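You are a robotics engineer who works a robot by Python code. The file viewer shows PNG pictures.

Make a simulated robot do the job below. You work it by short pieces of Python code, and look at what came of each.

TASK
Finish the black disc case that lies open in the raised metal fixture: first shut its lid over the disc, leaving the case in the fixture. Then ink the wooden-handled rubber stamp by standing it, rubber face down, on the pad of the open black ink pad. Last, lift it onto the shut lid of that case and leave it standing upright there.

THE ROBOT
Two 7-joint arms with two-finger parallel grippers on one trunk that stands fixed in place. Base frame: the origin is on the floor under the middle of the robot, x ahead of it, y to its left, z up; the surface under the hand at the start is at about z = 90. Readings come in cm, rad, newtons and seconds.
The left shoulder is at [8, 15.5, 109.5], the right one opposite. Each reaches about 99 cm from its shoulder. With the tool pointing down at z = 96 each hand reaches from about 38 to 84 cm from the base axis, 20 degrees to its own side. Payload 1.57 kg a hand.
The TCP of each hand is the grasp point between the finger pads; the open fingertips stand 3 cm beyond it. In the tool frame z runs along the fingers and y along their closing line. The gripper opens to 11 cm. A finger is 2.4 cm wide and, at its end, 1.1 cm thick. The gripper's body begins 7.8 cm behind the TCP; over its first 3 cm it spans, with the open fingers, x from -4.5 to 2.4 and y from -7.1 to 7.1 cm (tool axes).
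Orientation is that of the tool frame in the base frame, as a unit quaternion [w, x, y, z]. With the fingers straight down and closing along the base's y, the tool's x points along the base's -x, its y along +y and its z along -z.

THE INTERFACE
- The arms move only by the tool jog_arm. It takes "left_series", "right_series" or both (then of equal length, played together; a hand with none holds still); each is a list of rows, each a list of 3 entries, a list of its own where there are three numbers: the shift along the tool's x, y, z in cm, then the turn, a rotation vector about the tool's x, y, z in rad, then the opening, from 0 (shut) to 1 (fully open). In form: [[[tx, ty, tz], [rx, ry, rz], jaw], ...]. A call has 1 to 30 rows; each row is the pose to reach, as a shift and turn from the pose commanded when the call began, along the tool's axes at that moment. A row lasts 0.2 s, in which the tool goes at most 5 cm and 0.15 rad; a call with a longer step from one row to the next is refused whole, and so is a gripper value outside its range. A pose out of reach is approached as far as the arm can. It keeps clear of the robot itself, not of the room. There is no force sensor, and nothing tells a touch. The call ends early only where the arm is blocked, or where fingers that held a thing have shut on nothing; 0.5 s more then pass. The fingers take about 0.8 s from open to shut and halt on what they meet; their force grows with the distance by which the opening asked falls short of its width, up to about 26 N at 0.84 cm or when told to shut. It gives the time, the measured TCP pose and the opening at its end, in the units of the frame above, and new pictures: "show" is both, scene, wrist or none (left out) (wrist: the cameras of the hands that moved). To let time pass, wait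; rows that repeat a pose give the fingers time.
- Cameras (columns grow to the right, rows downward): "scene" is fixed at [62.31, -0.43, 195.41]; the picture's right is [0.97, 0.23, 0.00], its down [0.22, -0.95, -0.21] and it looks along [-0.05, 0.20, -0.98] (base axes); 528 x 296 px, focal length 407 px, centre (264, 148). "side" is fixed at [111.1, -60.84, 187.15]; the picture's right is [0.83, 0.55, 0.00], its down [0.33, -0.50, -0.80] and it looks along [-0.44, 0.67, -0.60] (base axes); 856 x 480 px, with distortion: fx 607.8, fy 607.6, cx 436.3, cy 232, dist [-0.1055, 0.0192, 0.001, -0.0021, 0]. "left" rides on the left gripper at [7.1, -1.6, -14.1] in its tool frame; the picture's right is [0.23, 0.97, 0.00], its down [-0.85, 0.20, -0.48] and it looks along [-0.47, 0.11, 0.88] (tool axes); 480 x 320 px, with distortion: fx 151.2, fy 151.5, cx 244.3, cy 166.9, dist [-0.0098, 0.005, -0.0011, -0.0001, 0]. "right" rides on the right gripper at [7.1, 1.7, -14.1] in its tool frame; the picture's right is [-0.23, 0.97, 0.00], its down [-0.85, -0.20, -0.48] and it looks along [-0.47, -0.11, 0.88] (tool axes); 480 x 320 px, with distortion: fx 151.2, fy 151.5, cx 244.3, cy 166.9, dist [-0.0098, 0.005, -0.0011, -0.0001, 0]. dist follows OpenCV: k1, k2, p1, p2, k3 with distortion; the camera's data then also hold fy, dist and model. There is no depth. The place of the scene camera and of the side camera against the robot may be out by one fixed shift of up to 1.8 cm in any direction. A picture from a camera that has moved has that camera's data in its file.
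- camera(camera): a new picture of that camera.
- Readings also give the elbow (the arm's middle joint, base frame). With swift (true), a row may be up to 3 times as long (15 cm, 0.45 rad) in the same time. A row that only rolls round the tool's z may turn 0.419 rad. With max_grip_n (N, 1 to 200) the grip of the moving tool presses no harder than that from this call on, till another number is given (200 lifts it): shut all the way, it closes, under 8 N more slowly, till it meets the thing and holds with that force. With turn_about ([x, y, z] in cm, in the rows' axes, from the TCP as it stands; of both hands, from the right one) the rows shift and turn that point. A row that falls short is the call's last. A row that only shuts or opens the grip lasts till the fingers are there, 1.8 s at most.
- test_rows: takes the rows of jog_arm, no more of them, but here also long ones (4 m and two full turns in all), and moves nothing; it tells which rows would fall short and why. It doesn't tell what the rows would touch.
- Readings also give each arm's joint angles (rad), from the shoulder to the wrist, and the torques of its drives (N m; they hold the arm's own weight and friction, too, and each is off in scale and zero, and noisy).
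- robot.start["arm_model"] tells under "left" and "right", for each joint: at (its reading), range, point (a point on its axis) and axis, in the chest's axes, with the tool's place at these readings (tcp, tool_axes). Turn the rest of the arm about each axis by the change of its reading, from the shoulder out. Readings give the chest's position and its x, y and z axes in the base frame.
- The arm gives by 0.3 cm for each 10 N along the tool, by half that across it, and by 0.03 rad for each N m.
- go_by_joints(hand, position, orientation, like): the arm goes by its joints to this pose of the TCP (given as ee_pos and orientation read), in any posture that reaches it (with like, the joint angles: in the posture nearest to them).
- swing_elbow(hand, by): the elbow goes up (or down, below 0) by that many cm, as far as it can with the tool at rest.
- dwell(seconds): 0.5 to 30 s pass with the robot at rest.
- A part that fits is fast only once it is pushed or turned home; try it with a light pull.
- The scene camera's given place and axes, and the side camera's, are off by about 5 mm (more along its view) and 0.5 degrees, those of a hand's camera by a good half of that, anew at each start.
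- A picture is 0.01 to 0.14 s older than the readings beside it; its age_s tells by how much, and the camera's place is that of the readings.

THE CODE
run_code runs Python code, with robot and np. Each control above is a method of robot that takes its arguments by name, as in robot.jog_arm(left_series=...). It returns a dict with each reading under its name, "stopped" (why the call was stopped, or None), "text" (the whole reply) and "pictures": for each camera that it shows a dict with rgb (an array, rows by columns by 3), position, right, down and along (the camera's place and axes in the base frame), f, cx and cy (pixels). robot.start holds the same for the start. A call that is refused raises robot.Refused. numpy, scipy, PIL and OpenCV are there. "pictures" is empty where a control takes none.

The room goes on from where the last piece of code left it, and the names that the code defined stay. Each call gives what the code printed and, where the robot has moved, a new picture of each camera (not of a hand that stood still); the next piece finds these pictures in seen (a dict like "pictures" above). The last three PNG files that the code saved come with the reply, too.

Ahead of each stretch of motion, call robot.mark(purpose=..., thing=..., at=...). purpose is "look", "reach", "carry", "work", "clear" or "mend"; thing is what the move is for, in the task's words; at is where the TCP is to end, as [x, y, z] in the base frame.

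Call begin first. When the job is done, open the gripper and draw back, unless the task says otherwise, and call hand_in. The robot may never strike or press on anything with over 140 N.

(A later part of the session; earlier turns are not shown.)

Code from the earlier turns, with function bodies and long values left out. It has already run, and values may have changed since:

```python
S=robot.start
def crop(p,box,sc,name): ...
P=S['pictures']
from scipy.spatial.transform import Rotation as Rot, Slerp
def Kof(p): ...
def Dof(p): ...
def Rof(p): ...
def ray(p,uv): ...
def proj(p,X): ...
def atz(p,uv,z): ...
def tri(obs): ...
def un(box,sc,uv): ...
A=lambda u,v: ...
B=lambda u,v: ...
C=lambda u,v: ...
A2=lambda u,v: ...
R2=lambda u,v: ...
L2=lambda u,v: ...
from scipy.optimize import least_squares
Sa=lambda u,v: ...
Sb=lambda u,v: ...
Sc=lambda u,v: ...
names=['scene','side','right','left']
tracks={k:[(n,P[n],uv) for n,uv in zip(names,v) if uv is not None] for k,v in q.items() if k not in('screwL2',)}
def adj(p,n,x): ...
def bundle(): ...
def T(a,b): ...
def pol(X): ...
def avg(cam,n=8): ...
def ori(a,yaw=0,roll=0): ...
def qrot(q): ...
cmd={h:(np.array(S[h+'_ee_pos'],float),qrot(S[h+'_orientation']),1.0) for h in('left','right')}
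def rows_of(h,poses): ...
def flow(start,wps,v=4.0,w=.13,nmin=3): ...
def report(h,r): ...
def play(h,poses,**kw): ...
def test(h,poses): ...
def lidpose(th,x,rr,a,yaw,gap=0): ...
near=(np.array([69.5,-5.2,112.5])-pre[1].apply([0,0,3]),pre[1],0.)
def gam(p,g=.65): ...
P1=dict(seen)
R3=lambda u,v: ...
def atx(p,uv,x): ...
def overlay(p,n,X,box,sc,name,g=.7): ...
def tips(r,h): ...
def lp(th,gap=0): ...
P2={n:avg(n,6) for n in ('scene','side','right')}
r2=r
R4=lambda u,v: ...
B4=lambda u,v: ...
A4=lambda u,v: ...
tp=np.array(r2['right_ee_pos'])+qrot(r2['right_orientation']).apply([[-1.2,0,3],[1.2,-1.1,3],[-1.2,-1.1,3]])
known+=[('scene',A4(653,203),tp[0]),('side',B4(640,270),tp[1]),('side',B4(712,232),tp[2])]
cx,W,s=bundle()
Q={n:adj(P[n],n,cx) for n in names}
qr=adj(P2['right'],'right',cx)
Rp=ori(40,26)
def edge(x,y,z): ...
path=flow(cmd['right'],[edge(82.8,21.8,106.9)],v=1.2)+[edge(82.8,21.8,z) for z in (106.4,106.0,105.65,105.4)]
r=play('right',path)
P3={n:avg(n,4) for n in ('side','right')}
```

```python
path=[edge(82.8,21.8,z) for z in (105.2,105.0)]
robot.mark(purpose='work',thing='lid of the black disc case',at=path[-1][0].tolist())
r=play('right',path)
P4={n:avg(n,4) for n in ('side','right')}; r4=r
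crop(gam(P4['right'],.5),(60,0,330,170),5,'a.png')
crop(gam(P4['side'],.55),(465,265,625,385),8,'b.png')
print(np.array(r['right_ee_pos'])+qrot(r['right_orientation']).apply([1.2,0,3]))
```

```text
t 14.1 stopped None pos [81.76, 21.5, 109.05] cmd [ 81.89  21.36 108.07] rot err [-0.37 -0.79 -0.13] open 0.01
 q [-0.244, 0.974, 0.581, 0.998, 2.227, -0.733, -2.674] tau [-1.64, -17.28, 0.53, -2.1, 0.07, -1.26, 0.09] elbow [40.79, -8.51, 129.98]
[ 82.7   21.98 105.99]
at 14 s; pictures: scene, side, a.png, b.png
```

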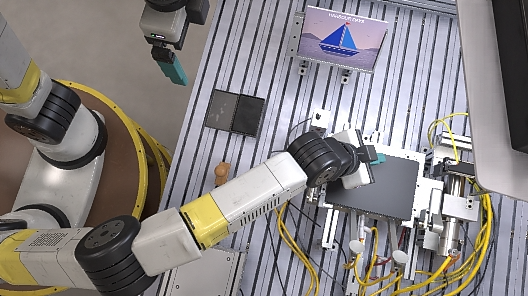

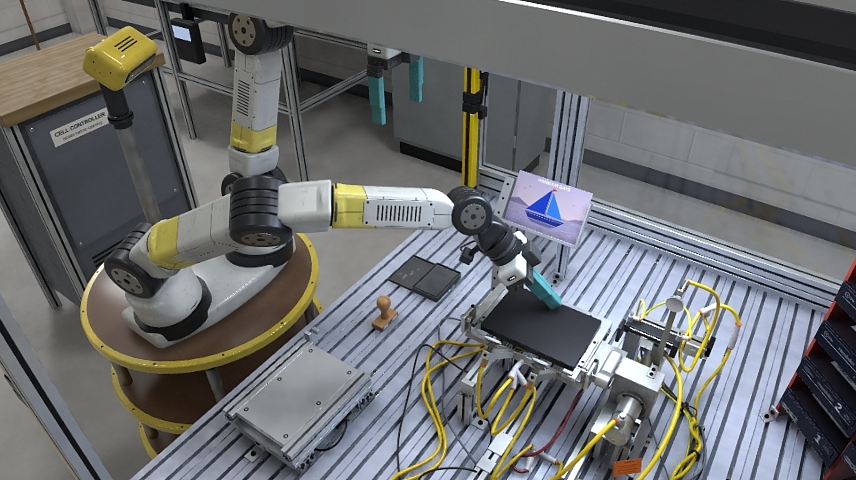

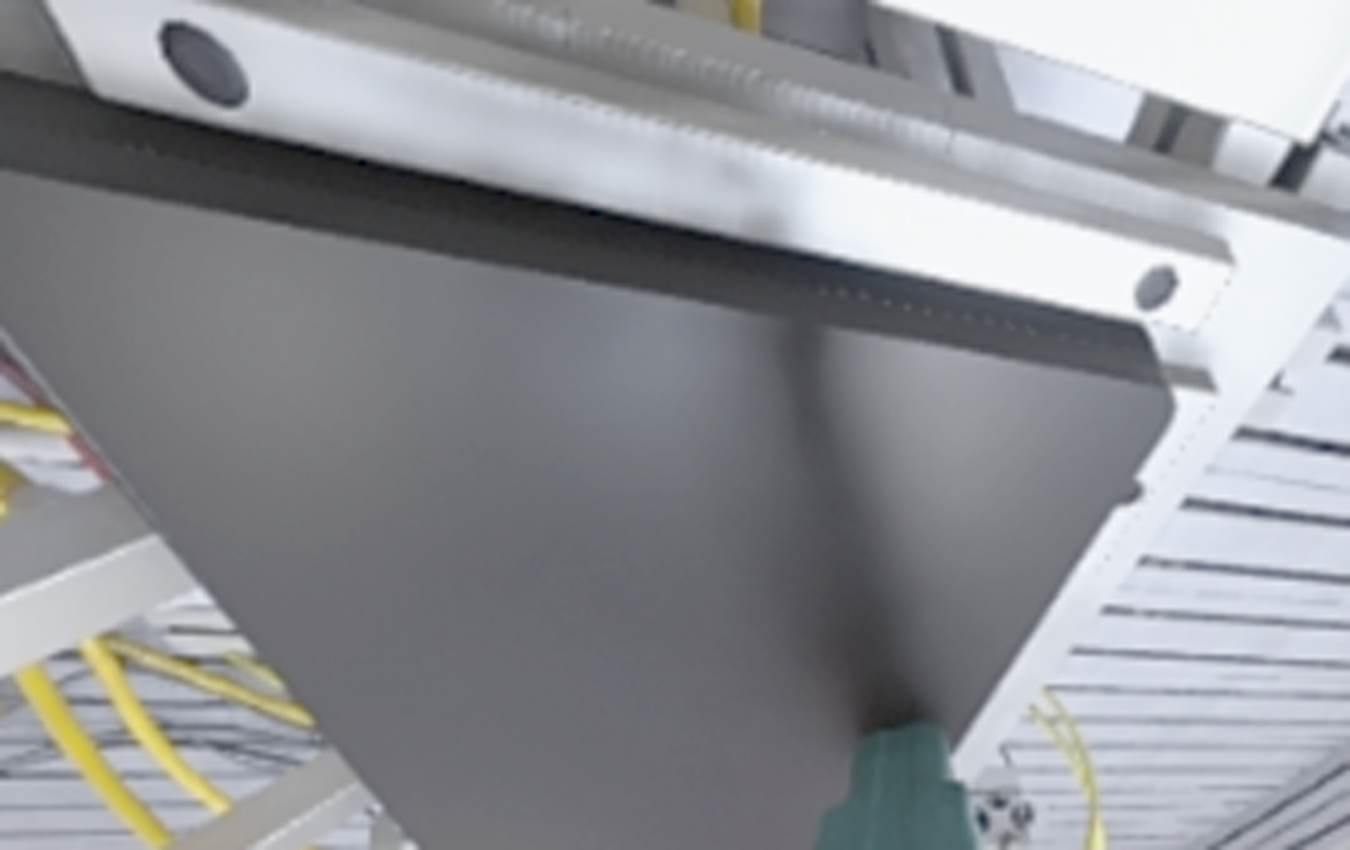

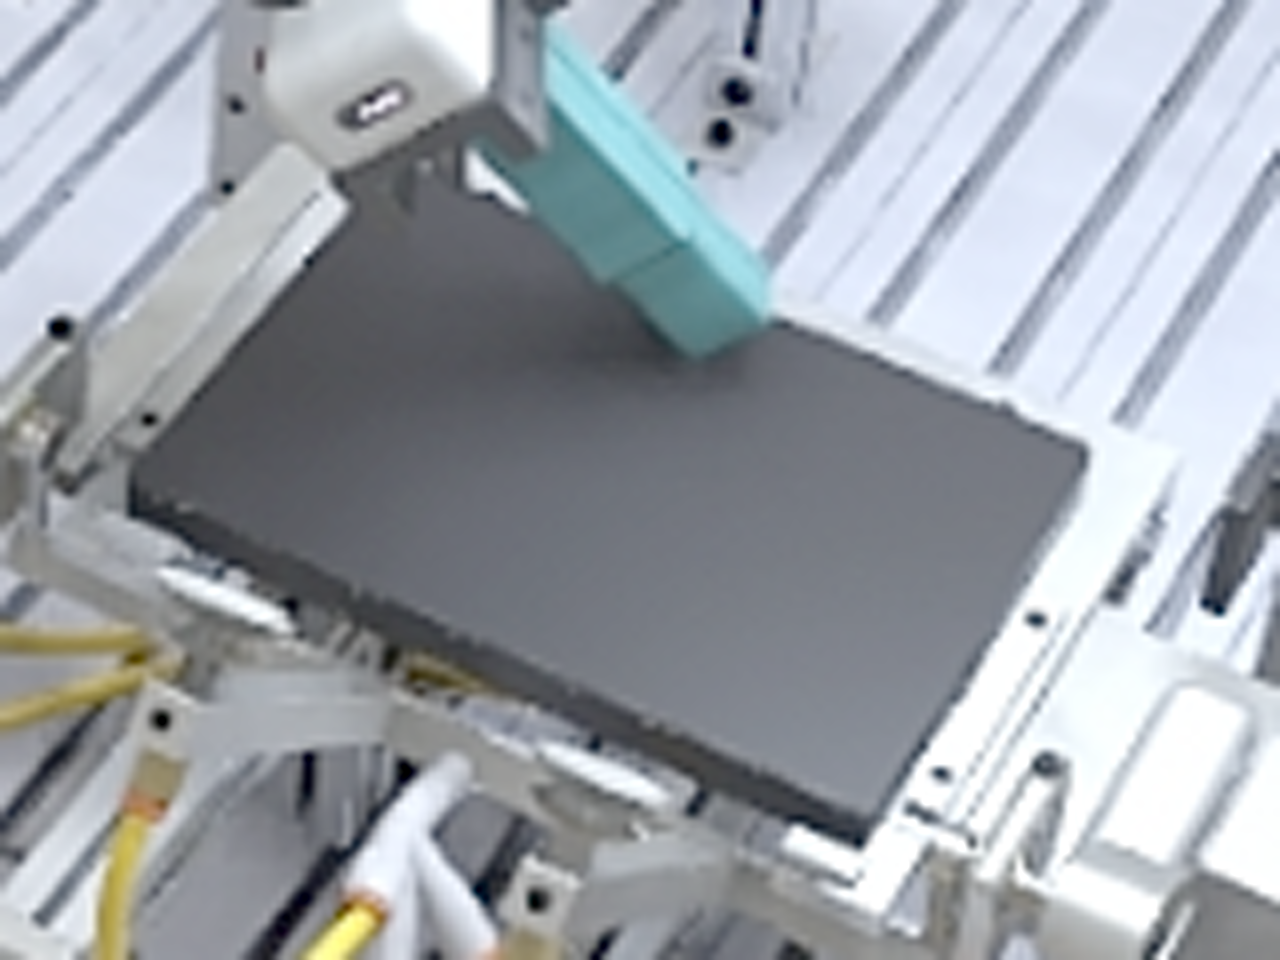

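```python
def fk(h,qq):
    m=S['arm_model'][h]; Rm=np.eye(3); t=np.zeros(3); js=[]
    for a0,a,pt,ax in zip(m['at'],qq,m['point'],m['axis']):
        pt=np.array(pt); js.append(Rm@pt+t); Rj=Rot.from_rotvec(np.array(ax)*(a-a0)).as_matrix()
        t=t+Rm@(pt-Rj@pt); Rm=Rm@Rj
    Cx=np.array(S['chest axes']).T; c=np.array(S['chest position'])
    return Cx@(Rm@np.array(m['tcp'])+t)+c, Rot.from_matrix(Cx@Rm@np.array(m['tool_axes']).T), np.array(js)@Cx.T+c
print(fk('right',r['right_joint angles'])[0])
for qq in ([-0.6,0.5,0.4,1.45,2.3,-0.8,-2.6],[-0.7,0.45,0.45,1.45,2.3,-0.9,-2.6]):
    p,R,js=fk('right',qq); print(p,R.as_matrix().T,js[[3,5]])
up=(np.array([80.0,19.5,113.5]),Rp,0.)
robot.mark(purpose='clear',thing='lid of the black disc case',at=up[0].tolist())
r=play('right',flow(cmd['right'],[edge(82.7,21.7,107),up],v=3))
P5={n:avg(n,4) for n in ('side','right')}; r5=r
crop(gam(P5['right'],.5),(90,0,330,170),6,'a.png')
crop(gam(P5['side'],.55),(465,265,625,385),8,'b.png')
```

```text
[ 81.55  21.41 109.03]
[ 58.52  29.49 122.63] [[-0.49 -0.59 -0.64]
 [-0.63  0.75 -0.22]
 [ 0.61  0.3  -0.74]] [[ 25.3   -7.25 143.85]
 [ 43.71  22.32 140.51]]
[ 51.18  33.05 126.16] [[-0.42 -0.65 -0.63]
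 [-0.68  0.68 -0.25]
 [ 0.6   0.32 -0.73]] [[ 22.42  -6.76 145.03]
 [ 36.66  25.18 143.98]]
t 15.4 stopped None pos [79.96, 19.55, 113.75] cmd [ 80.   19.5 113.5] rot err [-0.39 -0.3  -0.21] open 0.01
 q [-0.202, 0.878, 0.634, 1.054, 2.251, -0.798, -2.691] tau [-3.33, -25.43, 4.03, -8.51, -0.45, 0.64, -0.05] elbow [38.93, -10.56, 133.31]
at 15 s; pictures: scene, right, side, a.png, b.png
```

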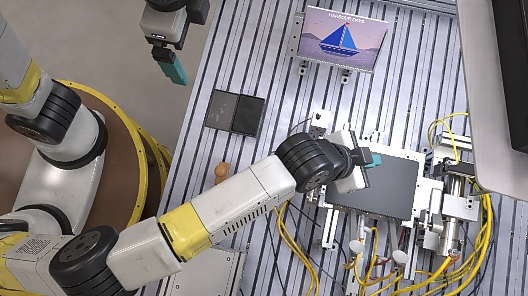

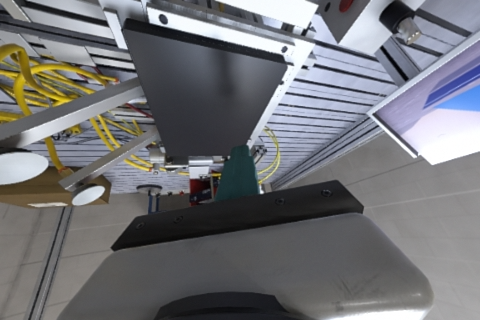

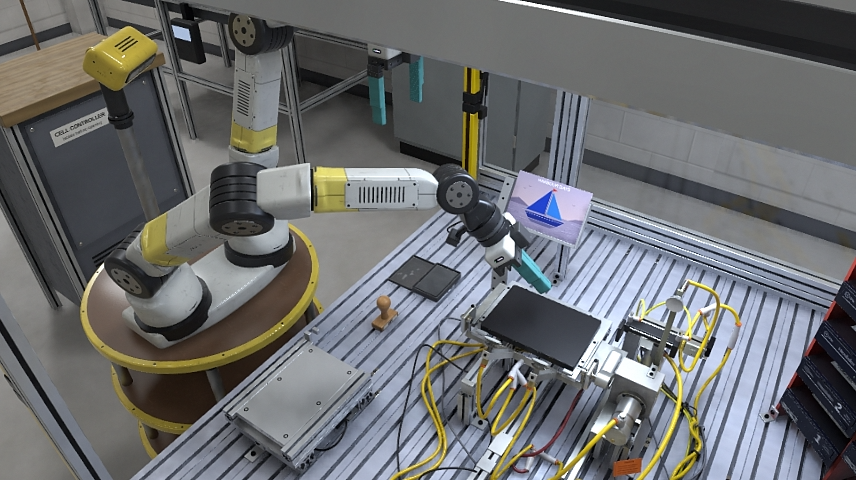

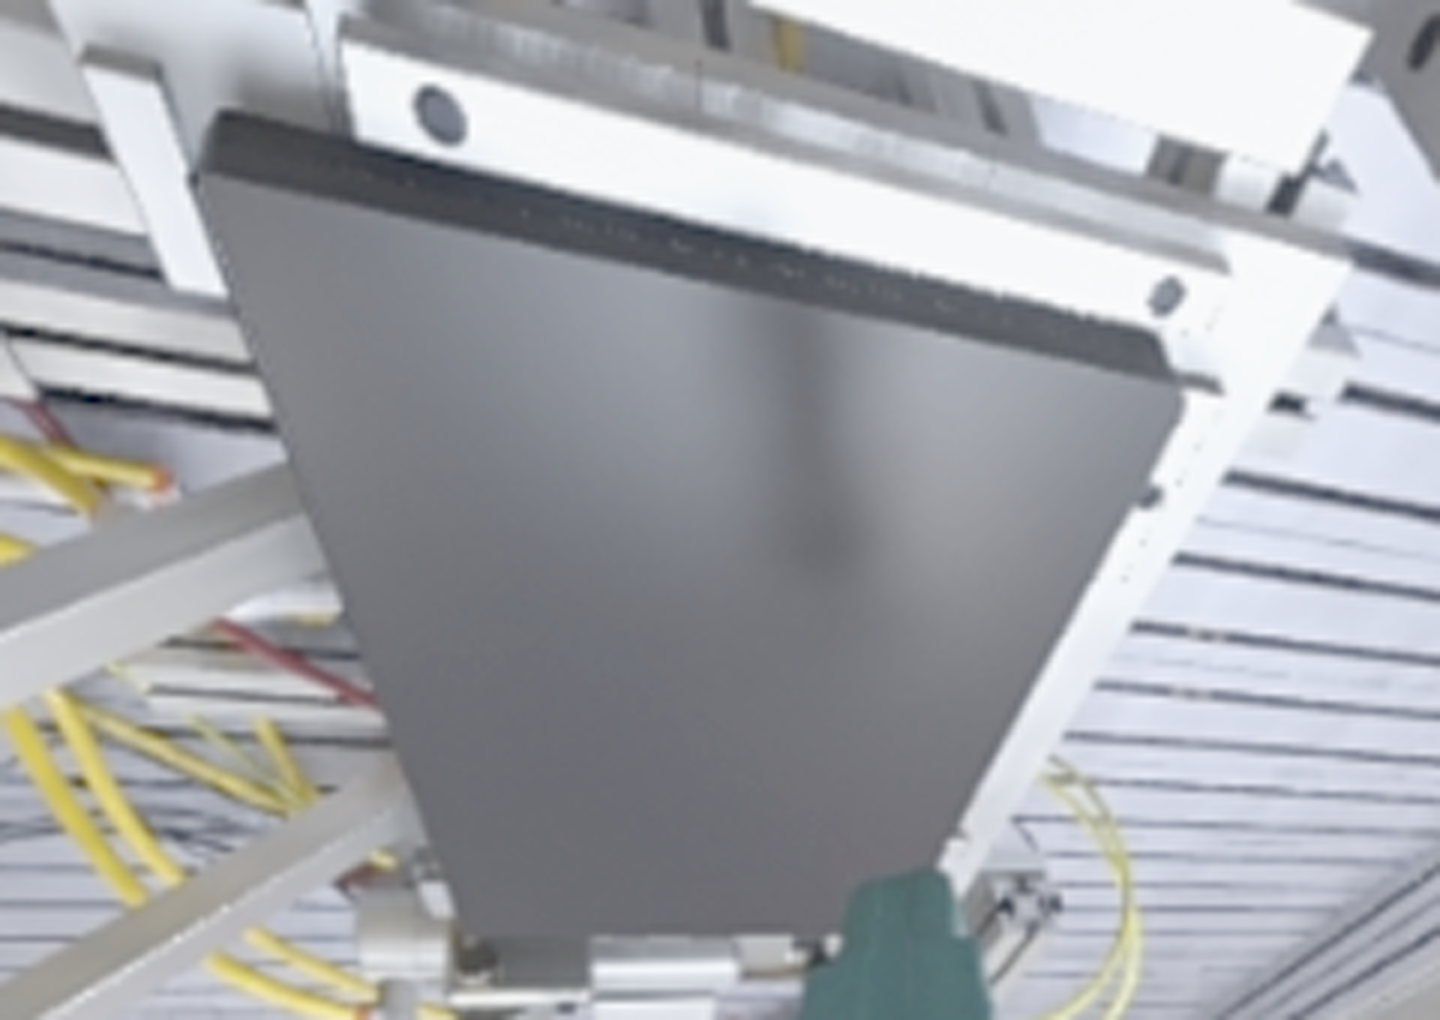

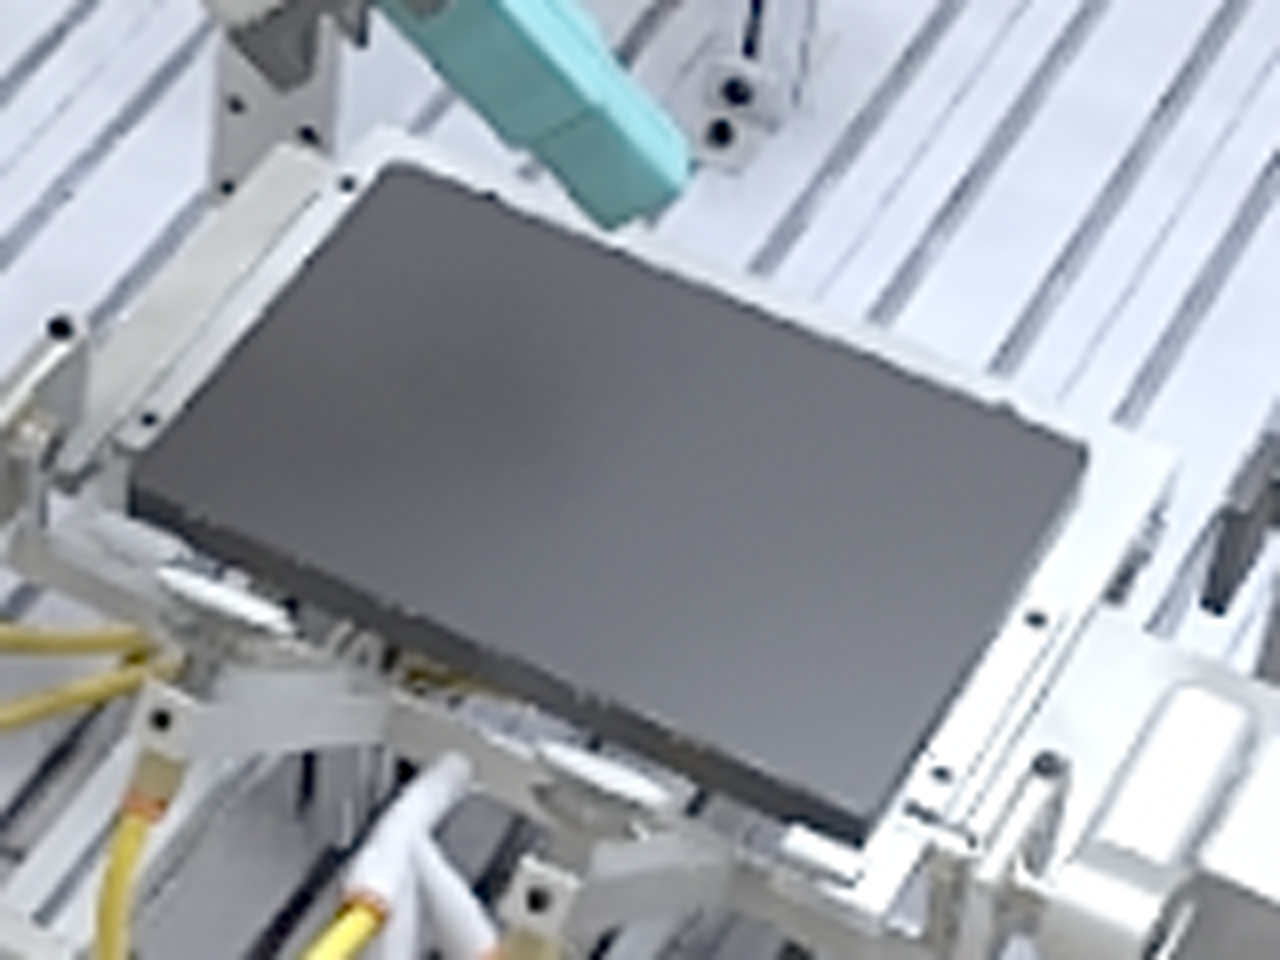

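```python
def ik(h,pose,q0):
    q0=np.array(q0,float)
    def f(qq):
        p,R,_=fk(h,qq); return np.r_[p-pose[0],30*(R.inv()*pose[1]).as_rotvec(),.3*(qq-q0)]
    return least_squares(f,q0).x
park=(np.array([55,-14,120.]),ori(20,12),1.)
path=flow(cmd['right'],[(np.array([69,7,119.]),ori(33,21),0.1),park]); print(len(path))
qq=r['right_joint angles']
for p_ in path: qq=ik('right',p_,qq)
print(qq)
tr=robot.test_rows(right_series=rows_of('right',path)); print(tr['text'])
if 'every row' in tr['text'] and abs(qq[4])<2.8 and abs(qq[6])<2.95:
    robot.mark(purpose='clear',thing='black disc case',at=park[0].tolist())
    r=play('right',path)
```

```text
13
[ 0.54  0.03  0.69  1.83  2.97 -0.97 -3.16]
every row is in reach
at 15 s; pictures: scene, side
```

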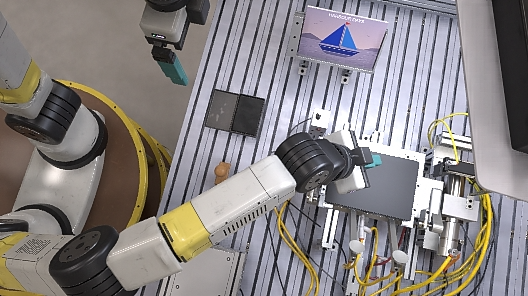

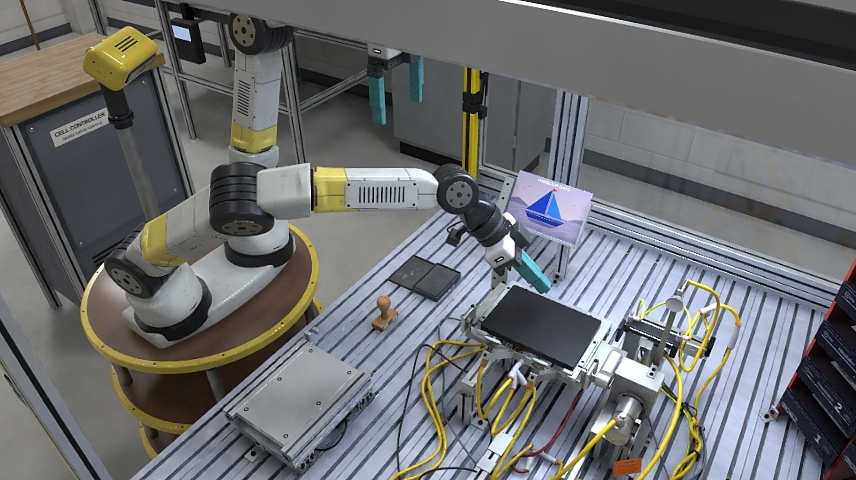

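```python
for qq in ([0.55,0.25,0.55,1.6,2.3,-1.0,-2.65],[0.65,0.25,0.5,1.6,2.45,-1.0,-2.65],[0.45,0.25,0.5,1.6,2.5,-1.05,-2.65]):
    p,R,js=fk('right',qq); print(p,R.as_matrix().T,js[[3,5]],proj(Q['side'],[p,js[5]]),(R*Rp.inv()).magnitude())
```

```text
[ 64.08 -35.56 120.68] [[-0.88  0.11 -0.46]
 [ 0.28  0.9  -0.32]
 [ 0.38 -0.41 -0.83]] [[ 20.11 -26.35 145.29]
 [ 54.8  -25.5  140.76]] [[244.65 423.38]
 [222.52 241.48]] 0.8673153846508096
[ 60.79 -40.64 117.9 ] [[-0.85  0.33 -0.41]
 [ 0.43  0.87 -0.21]
 [ 0.29 -0.36 -0.89]] [[ 19.53 -27.7  145.05]
 [ 53.81 -31.92 139.48]] [[204.01 450.17]
 [180.09 273.23]] 0.9997154578380508
[ 63.09 -29.25 118.94] [[-0.9   0.2  -0.38]
 [ 0.28  0.94 -0.18]
 [ 0.33 -0.27 -0.91]] [[ 20.56 -25.33 145.43]
 [ 55.17 -22.73 140.97]] [[275.7  396.64]
 [240.33 230.41]] 0.8401936417035147
at 15 s; pictures: none, as the robot has not moved
```

```python
p,R,js=fk('right',[0.25,0.22,0.5,1.62,2.45,-1.0,-2.65]); print(p,js[[3,5]],proj(Q['side'],[p,js[5]]))
park=(p,R,1.)
mid=((cmd['right'][0]+p)/2+[1,0,2.5],Slerp([0,1],Rot.concatenate([Rp,R]))(.5),.3)
path=flow(cmd['right'],[mid,park]); print(len(path))
tr=robot.test_rows(right_series=rows_of('right',path)); print(tr['text'])
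if 'every row' in tr['text'] and p[1]<-12:
    robot.mark(purpose='clear',thing='black disc case',at=park[0].tolist())
    r=play('right',path)
```

```text
[ 64.92 -18.6  122.27] [[ 20.02 -22.58 146.25]
 [ 53.6  -13.25 143.1 ]] [[332.53 339.64]
 [280.93 180.89]]
13
every row is in reach
t 18.5 stopped None pos [64.82, -18.64, 122.38] cmd [ 64.92 -18.6  122.27] rot err [-0.01 -0.42 -0.05] open 11.0
 q [0.288, 0.208, 0.539, 1.637, 2.443, -0.991, -2.642] tau [-2.5, -14.75, 1.81, -9.51, -0.76, 0.28, 0.08] elbow [19.3, -22.67, 146.52]
at 19 s; pictures: scene, right, side
```

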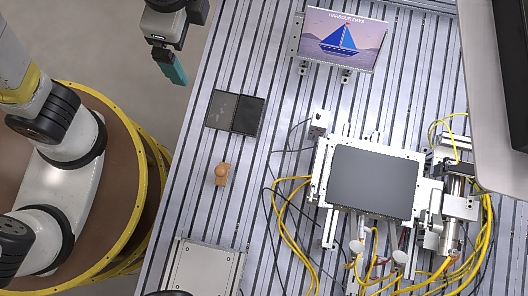

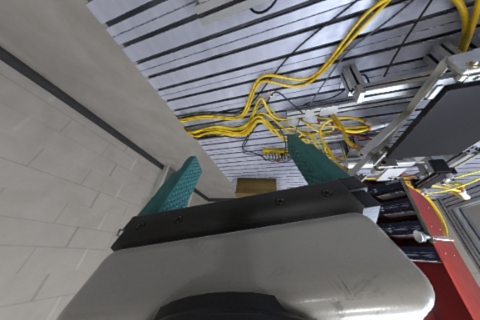

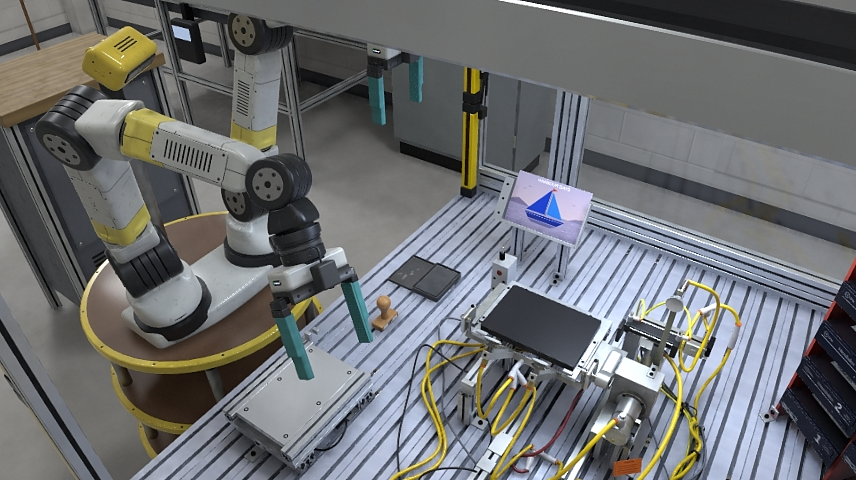

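```python
knob=W['knob'].copy()
padc=np.mean([T(a,b)[0] for a,b in [(A2(340,436),C(513,412)),(A2(522,476),C(688,485)),(A2(592,205),C(868,308)),(A2(408,167),C(700,238))]],0); print(knob,padc)
for a in (17,20,23):
    Rg=ori(a,0); qq=S['left_joint angles']; prev=cmd['left']
    for K in (knob+[0,0,9],knob,knob+[0,0,5],[padc[0],padc[1],97.7],[55,25,117],[82.5,17,117],[82.5,17,112.2]):
        pose=(np.array(K)-Rg.apply([0,0,1]),Rg,.6)
        for p_ in flow(prev,[pose]): qq=ik('left',p_,qq)
        prev=pose; print(a,K,qq)
```

```text
[48.01 12.78 96.2 ] [50.69 29.68 91.61]
17 [ 48.01  12.78 105.2 ] [-0.15  0.01  0.03  2.27 -0.36  0.62  0.42]
17 [48.01 12.78 96.2 ] [-0.19  0.19 -0.06  2.39 -0.58  0.34  0.64]
17 [ 48.01  12.78 101.2 ] [-0.17  0.08 -0.01  2.33 -0.43  0.49  0.49]
17 [np.float64(50.69200334483843), np.float64(29.676825039022795), 97.7] [ 0.27  0.19 -0.06  2.22 -0.1   0.4  -0.27]
17 [55, 25, 117] [ 0.13  0.04  0.03  1.82 -0.15  0.97 -0.07]
17 [82.5, 17, 117] [-0.05  0.97  0.05  0.35 -0.21  1.53  0.02]
17 [82.5, 17, 112.2] [-0.03  0.87  0.05  0.68 -0.21  1.3   0.05]
20 [ 48.01  12.78 105.2 ] [-0.14 -0.01  0.04  2.31 -0.41  0.56  0.47]
20 [48.01 12.78 96.2 ] [-0.21  0.17 -0.08  2.43 -0.74  0.27  0.8 ]
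20 [ 48.01  12.78 101.2 ] [-0.17  0.06 -0.01  2.37 -0.51  0.43  0.57]
20 [np.float64(50.69200334483843), np.float64(29.676825039022795), 97.7] [ 0.32  0.17 -0.02  2.26 -0.07  0.33 -0.31]
20 [55, 25, 117] [ 0.18  0.01  0.07  1.86 -0.14  0.91 -0.07]
20 [82.5, 17, 117] [-0.03  0.84  0.09  0.61 -0.25  1.35  0.06]
20 [82.5, 17, 112.2] [-0.01  0.81  0.09  0.82 -0.25  1.18  0.08]
23 [ 48.01  12.78 105.2 ] [-0.12 -0.03  0.06  2.35 -0.47  0.49  0.54]
23 [48.01 12.78 96.2 ] [-0.23  0.16 -0.1   2.47 -0.99  0.22  1.05]
23 [ 48.01  12.78 101.2 ] [-0.17  0.04 -0.    2.42 -0.62  0.37  0.68]
23 [np.float64(50.69200334483843), np.float64(29.676825039022795), 97.7] [ 0.41  0.16  0.06  2.3  -0.04  0.26 -0.35]
23 [55, 25, 117] [ 0.27 -0.02  0.15  1.91 -0.13  0.84 -0.09]
23 [82.5, 17, 117] [ 0.01  0.77  0.16  0.76 -0.31  1.23  0.1 ]
23 [82.5, 17, 112.2] [ 0.03  0.76  0.15  0.93 -0.31  1.08  0.13]
at 19 s; pictures: none, as the robot has not moved
```

```python
Rg=ori(19,0); dg=Rg.apply([0,0,1])
preg=(knob-8*dg,Rg,.6)
path=flow(cmd['left'],[preg]); print(len(path))
tr=robot.test_rows(left_series=rows_of('left',path)); print(tr['text'])
if 'every row' in tr['text']:
    robot.mark(purpose='reach',thing='wooden-handled rubber stamp',at=preg[0].tolist())
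    r=play('left',path)
    P6={n:avg(n,4) for n in ('side','left')}; r6=r
    overlay(P6['left'],'left',[knob,padc,W['pad_near'],W['pad_far'],W['spot']],(160,20,480,220),4,'a.png')
    overlay(P6['side'],'side',tips(r,'left'),(330,220,480,350),7,'b.png')
```

```text
11
every row is in reach
t 22.0 stopped None pos [45.26, 12.71, 103.79] cmd [ 45.4   12.78 103.77] rot err [-0.09 -0.23  0.13] open 6.49
 q [-0.112, -0.026, 0.077, 2.416, -0.463, 0.489, 0.543] tau [-0.69, -7.59, 0.95, -7.36, -0.05, -0.32, 0.1] elbow [10.52, 21.3, 148.1]
at 22 s; pictures: scene, left, side, a.png, b.png
```

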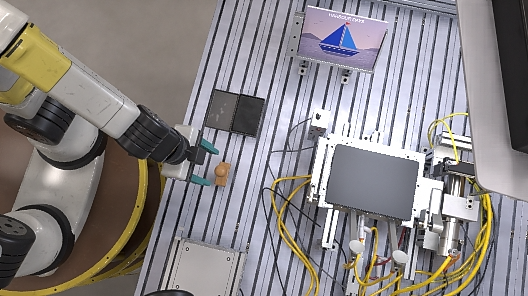

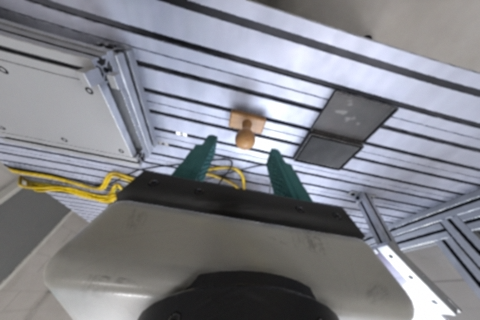

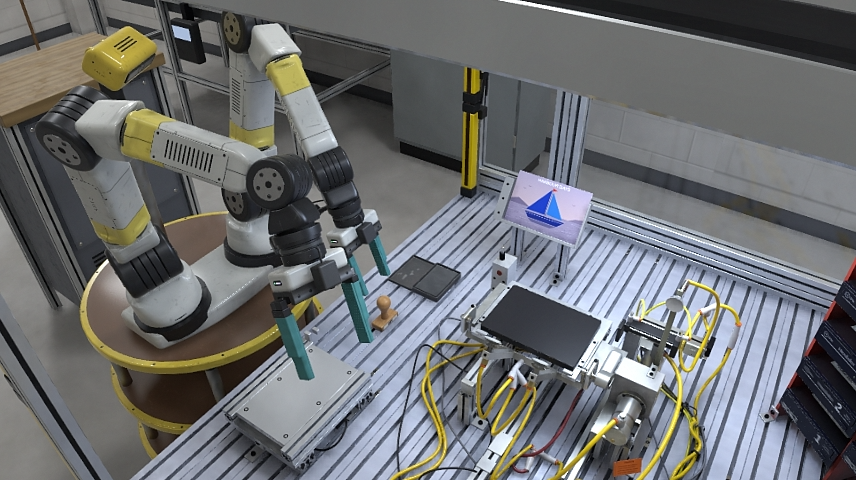

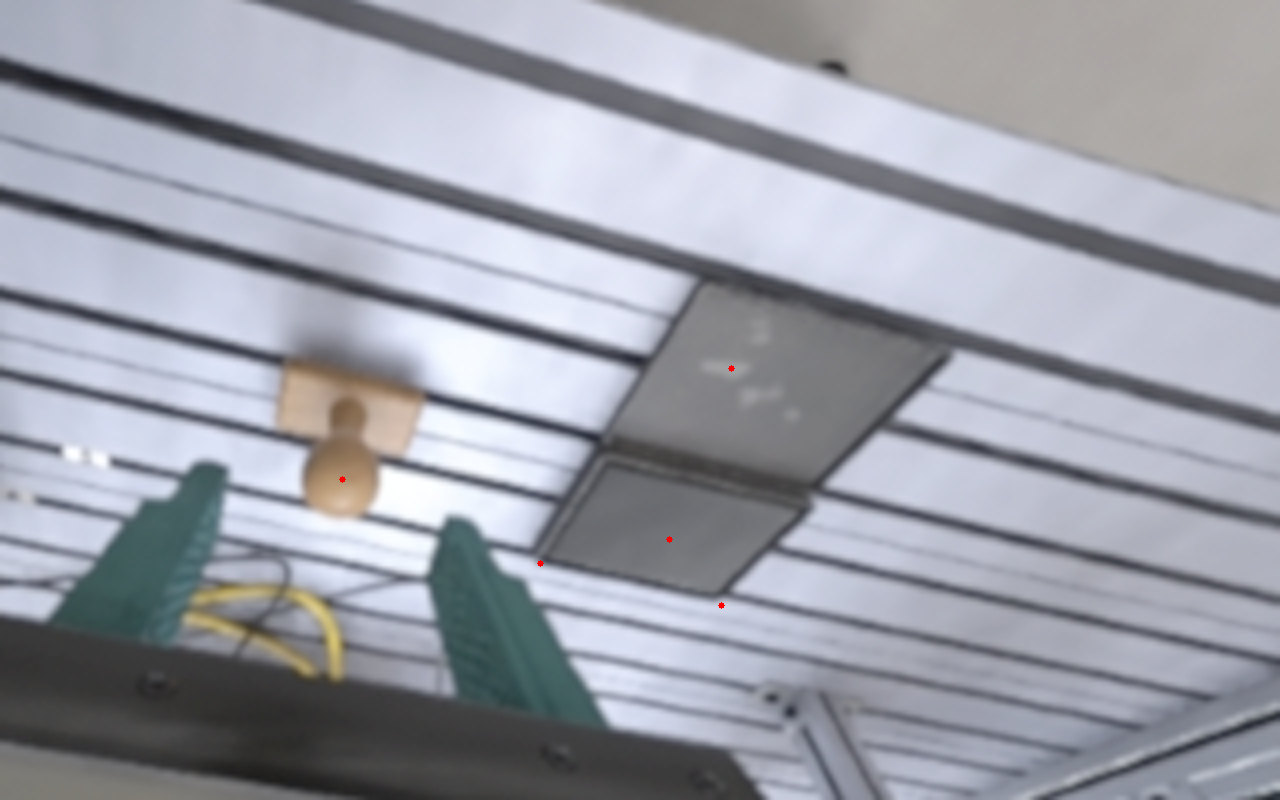

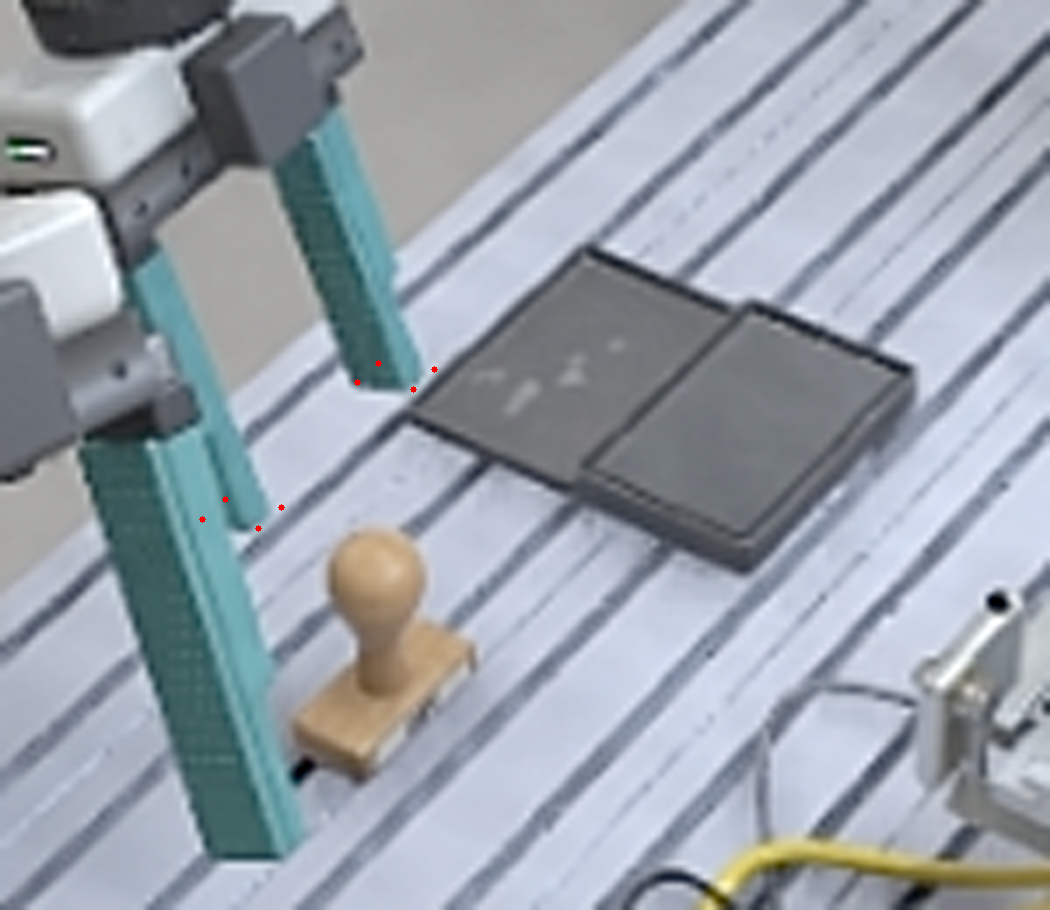

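```python
L6=lambda u,v:un((160,20),4,(u,v))
for k,uv in {'knob':(341,480),'spot':(724,368),'spot2':(792,414),'pad_near':(540,559),'pad_far':(724,598),'lid_far':(953,352),'lid_near':(701,277)}.items(): tracks[k].append(('left',P6['left'],L6(*uv)))
cx,W,s=bundle(); Q={n:adj(P[n],n,cx) for n in names}
for k in list(W)[:7]: print(k,W[k])
padc=np.mean([T(a,b)[0] for a,b in [(A2(340,436),C(513,412)),(A2(522,476),C(688,485)),(A2(592,205),C(868,308)),(A2(408,167),C(700,238))]],0); knob=W['knob'].copy(); print(knob,padc)
bias=np.array(r6['left_ee_pos'])-preg[0]
g=knob-1.0*dg-bias
robot.mark(purpose='reach',thing='wooden-handled rubber stamp',at=g.tolist())
r=play('left',flow(cmd['left'],[(g,Rg,.48)],v=2.5))
if not r['stopped']:
    r=play('left',[(g,Rg,0.)],max_grip_n=20)
    P7={n:avg(n,4) for n in ('side','left')}; r7=r
    crop(gam(P7['left'],.8),(160,60,340,200),6,'a.png')
    crop(gam(P7['side'],.8),(330,220,480,350),7,'b.png')
```

```text
knob [48.03 12.77 96.22]
lid_far [39.9  35.11 90.73]
lid_near [39.88 24.4  90.21]
pad_far [54.04 35.27 91.44]
pad_near [54.12 24.64 91.28]
spot [42.69 27.42 90.39]
spot2 [43.82 31.58 90.34]
[48.03 12.77 96.22] [50.69 29.73 91.51]
t 23.4 stopped None pos [47.54, 12.72, 97.13] cmd [47.85 12.84 97.15] rot err [ 0.02 -0.11  0.11] open 5.4
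 q [-0.136, 0.171, 0.005, 2.431, -0.737, 0.297, 0.794] tau [-1.94, -10.48, 1.06, -5.87, -0.23, -0.33, 0.2] elbow [18.54, 20.16, 147.2]
t 25.0 stopped None pos [47.55, 12.7, 97.16] cmd [47.85 12.84 97.15] rot err [-0.21  0.11  0.15] open 3.01
 q [-0.134, 0.171, 0.009, 2.428, -0.728, 0.304, 0.789] tau [-2.13, -9.05, 1.0, -5.93, -0.18, -0.2, 0.2] elbow [18.46, 19.95, 147.36]
at 25 s; pictures: scene, left, side, a.png, b.png
```

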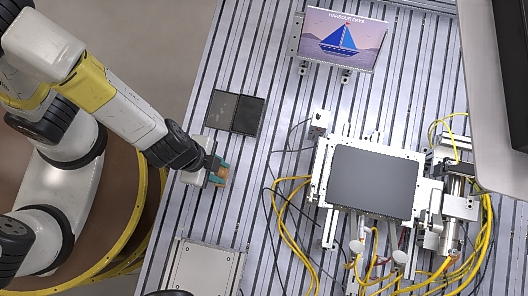

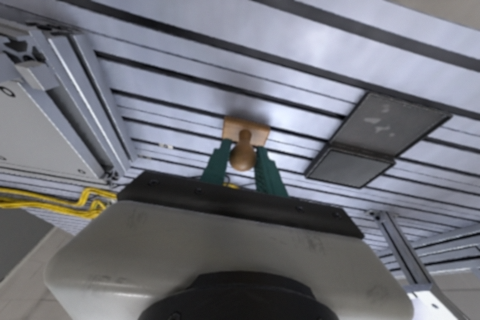

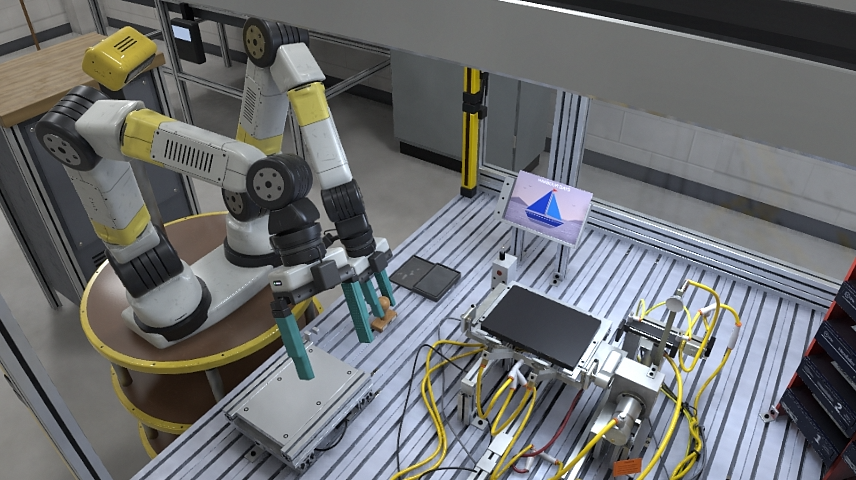

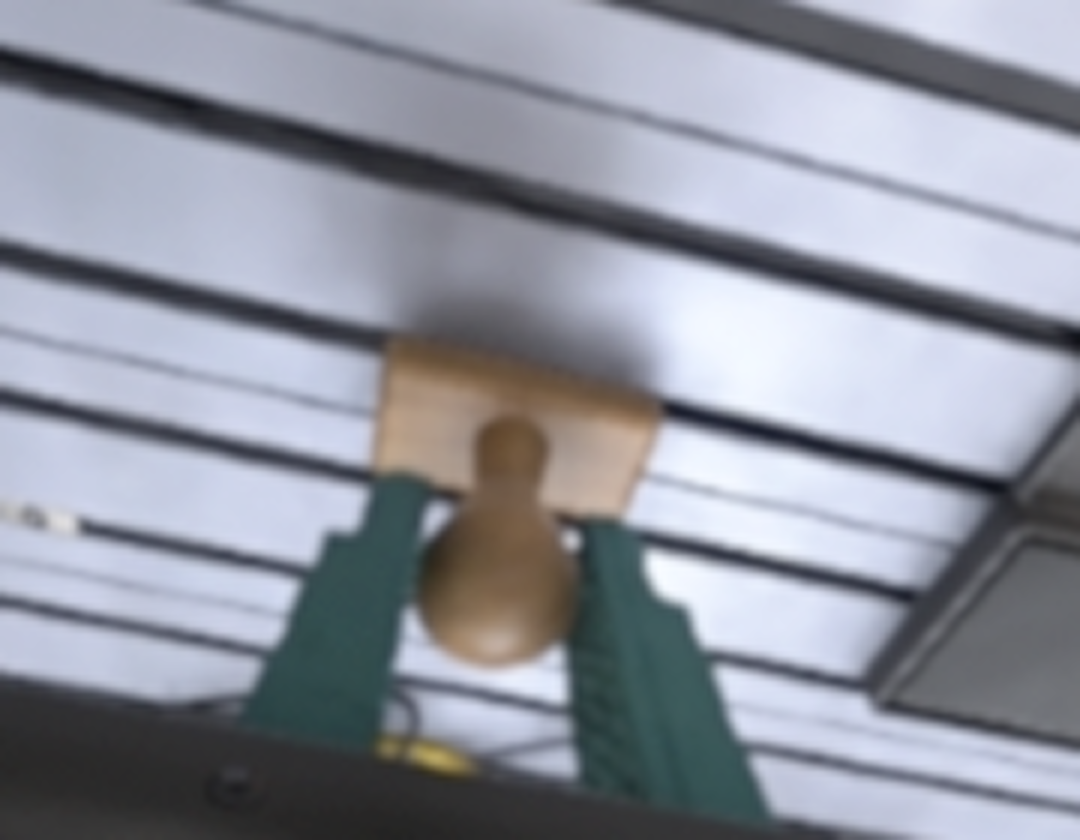

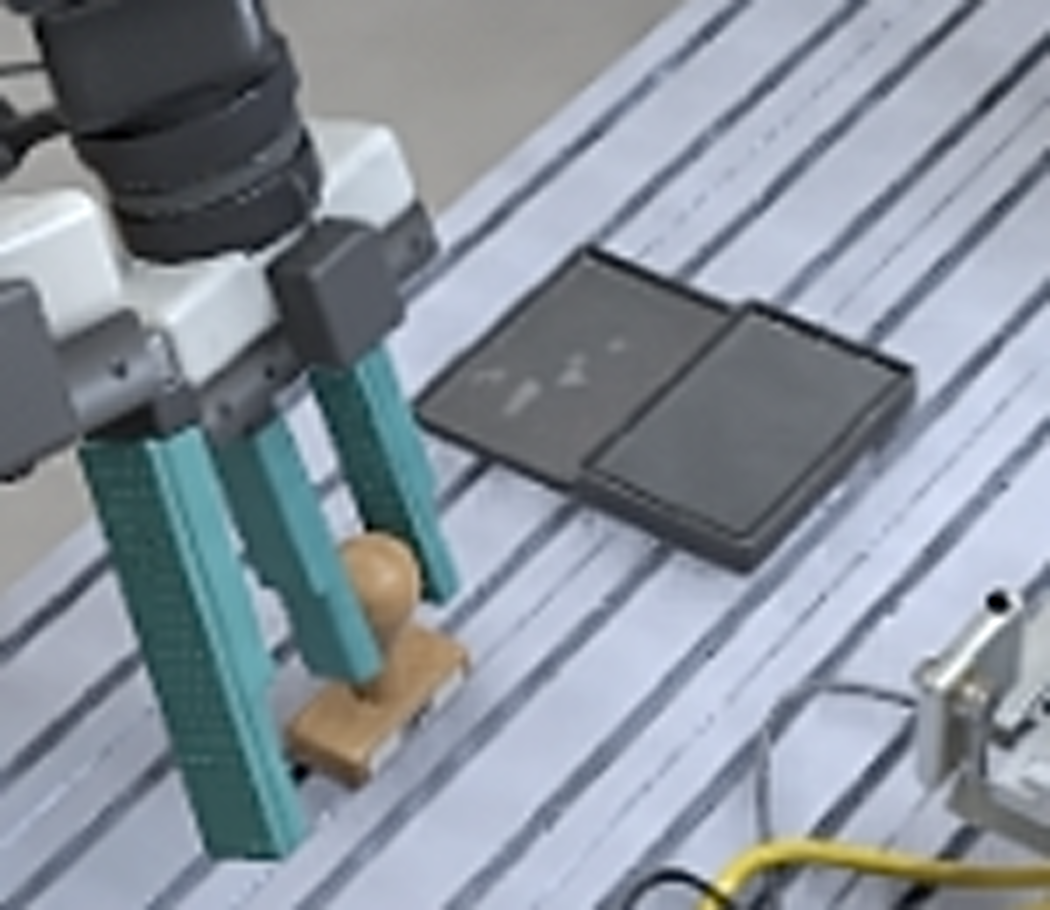

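```python
gp=np.array(r7['left_ee_pos']); off=np.array([.45,0,0])
tp=np.array([50.65,29.8,0])-off+[.2,.05,0]
wp=[(g+[0.1,0.6,3.2],Rg,0.),(np.array([49.1,21,102.3]),Rg,0.),(tp+[0,-.8,101.3],Rg,0.),(tp+[0,0,99.4],Rg,0.)]
path=flow(cmd['left'],wp,v=2.8); print(len(path))
tr=robot.test_rows(left_series=rows_of('left',path)); print(tr['text'])
if 'every row' in tr['text']:
    robot.mark(purpose='carry',thing='rubber stamp to the ink pad',at=wp[-1][0].tolist())
    r=play('left',path)
    P8={n:avg(n,4) for n in ('side','left')}; r8=r
    crop(gam(P8['left'],.8),(160,60,340,200),6,'a.png')
    crop(gam(P8['side'],.8),(370,210,480,320),9,'b.png')
```

```text
10
every row is in reach
t 27.6 stopped None pos [50.29, 29.84, 99.32] cmd [50.4  29.85 99.4 ] rot err [-0.21  0.11  0.15] open 3.01
 q [0.311, 0.155, -0.03, 2.248, -0.084, 0.375, -0.297] tau [-1.91, -12.63, 1.02, -6.71, -0.1, -0.36, 0.17] elbow [17.35, 24.57, 146.88]
at 28 s; pictures: scene, left, side, a.png, b.png
```

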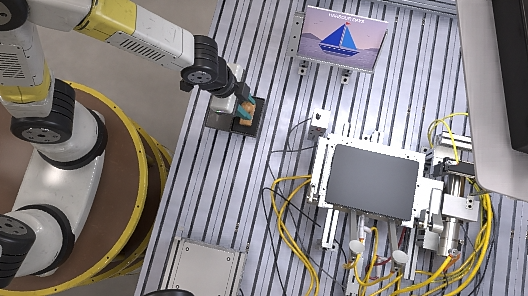

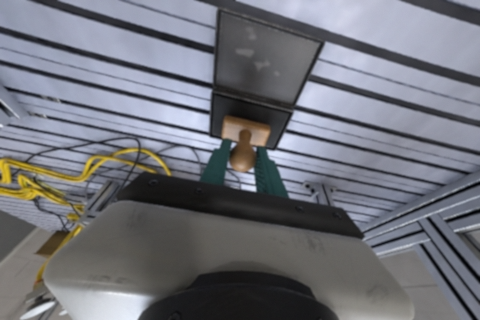

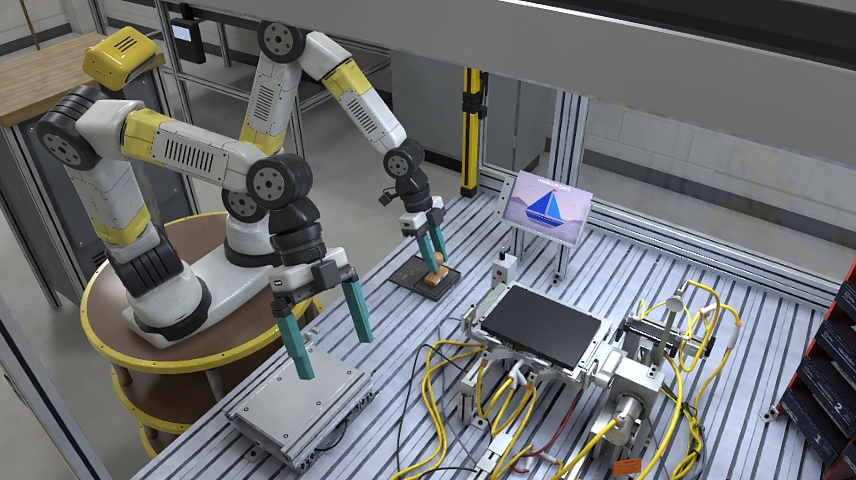

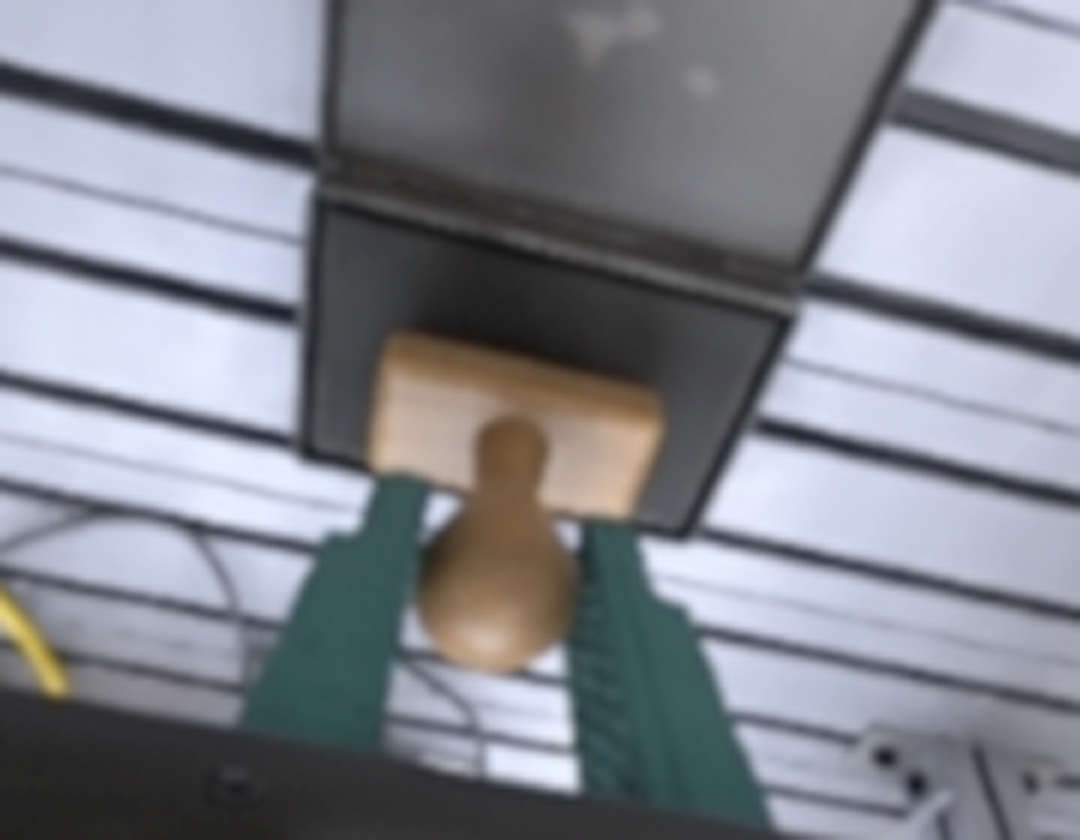

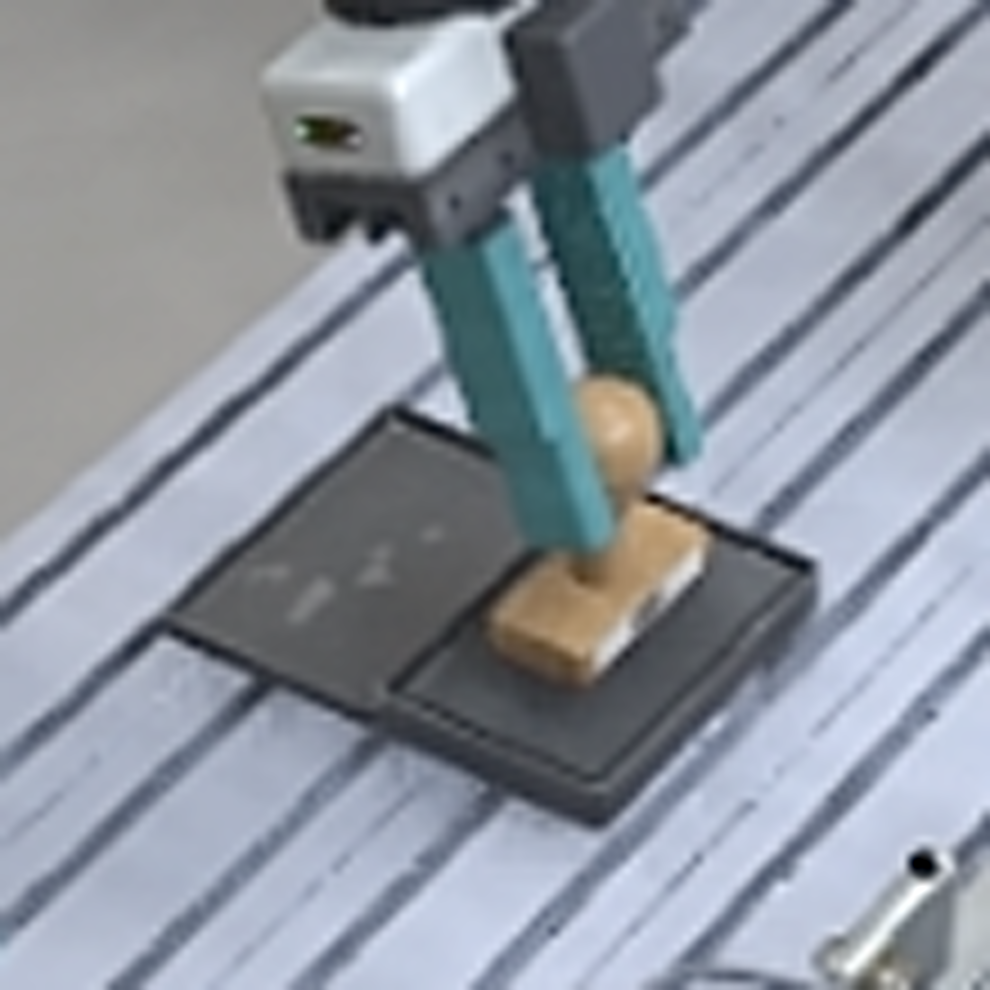

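```python
path=[(tp+[0,0,z],Rg,0.) for z in (98.9,98.5,98.25)]
robot.mark(purpose='work',thing='rubber stamp on the ink pad',at=path[-1][0].tolist())
r=play('left',path)
P9={n:avg(n,4) for n in ('side','left')}; r9=r
crop(gam(P9['left'],.8),(160,60,340,200),6,'a.png')
crop(gam(P9['side'],.8),(370,210,480,320),9,'b.png')
```

```text
t 28.4 stopped None pos [50.28, 29.8, 98.53] cmd [50.4  29.85 98.25] rot err [ 0. -0.  0.] open 3.01
 q [0.314, 0.169, -0.03, 2.258, -0.082, 0.346, -0.3] tau [-1.03, -9.75, 0.34, -4.22, -0.1, 0.14, 0.18] elbow [17.84, 24.77, 146.42]
at 28 s; pictures: scene, left, side, a.png, b.png
```

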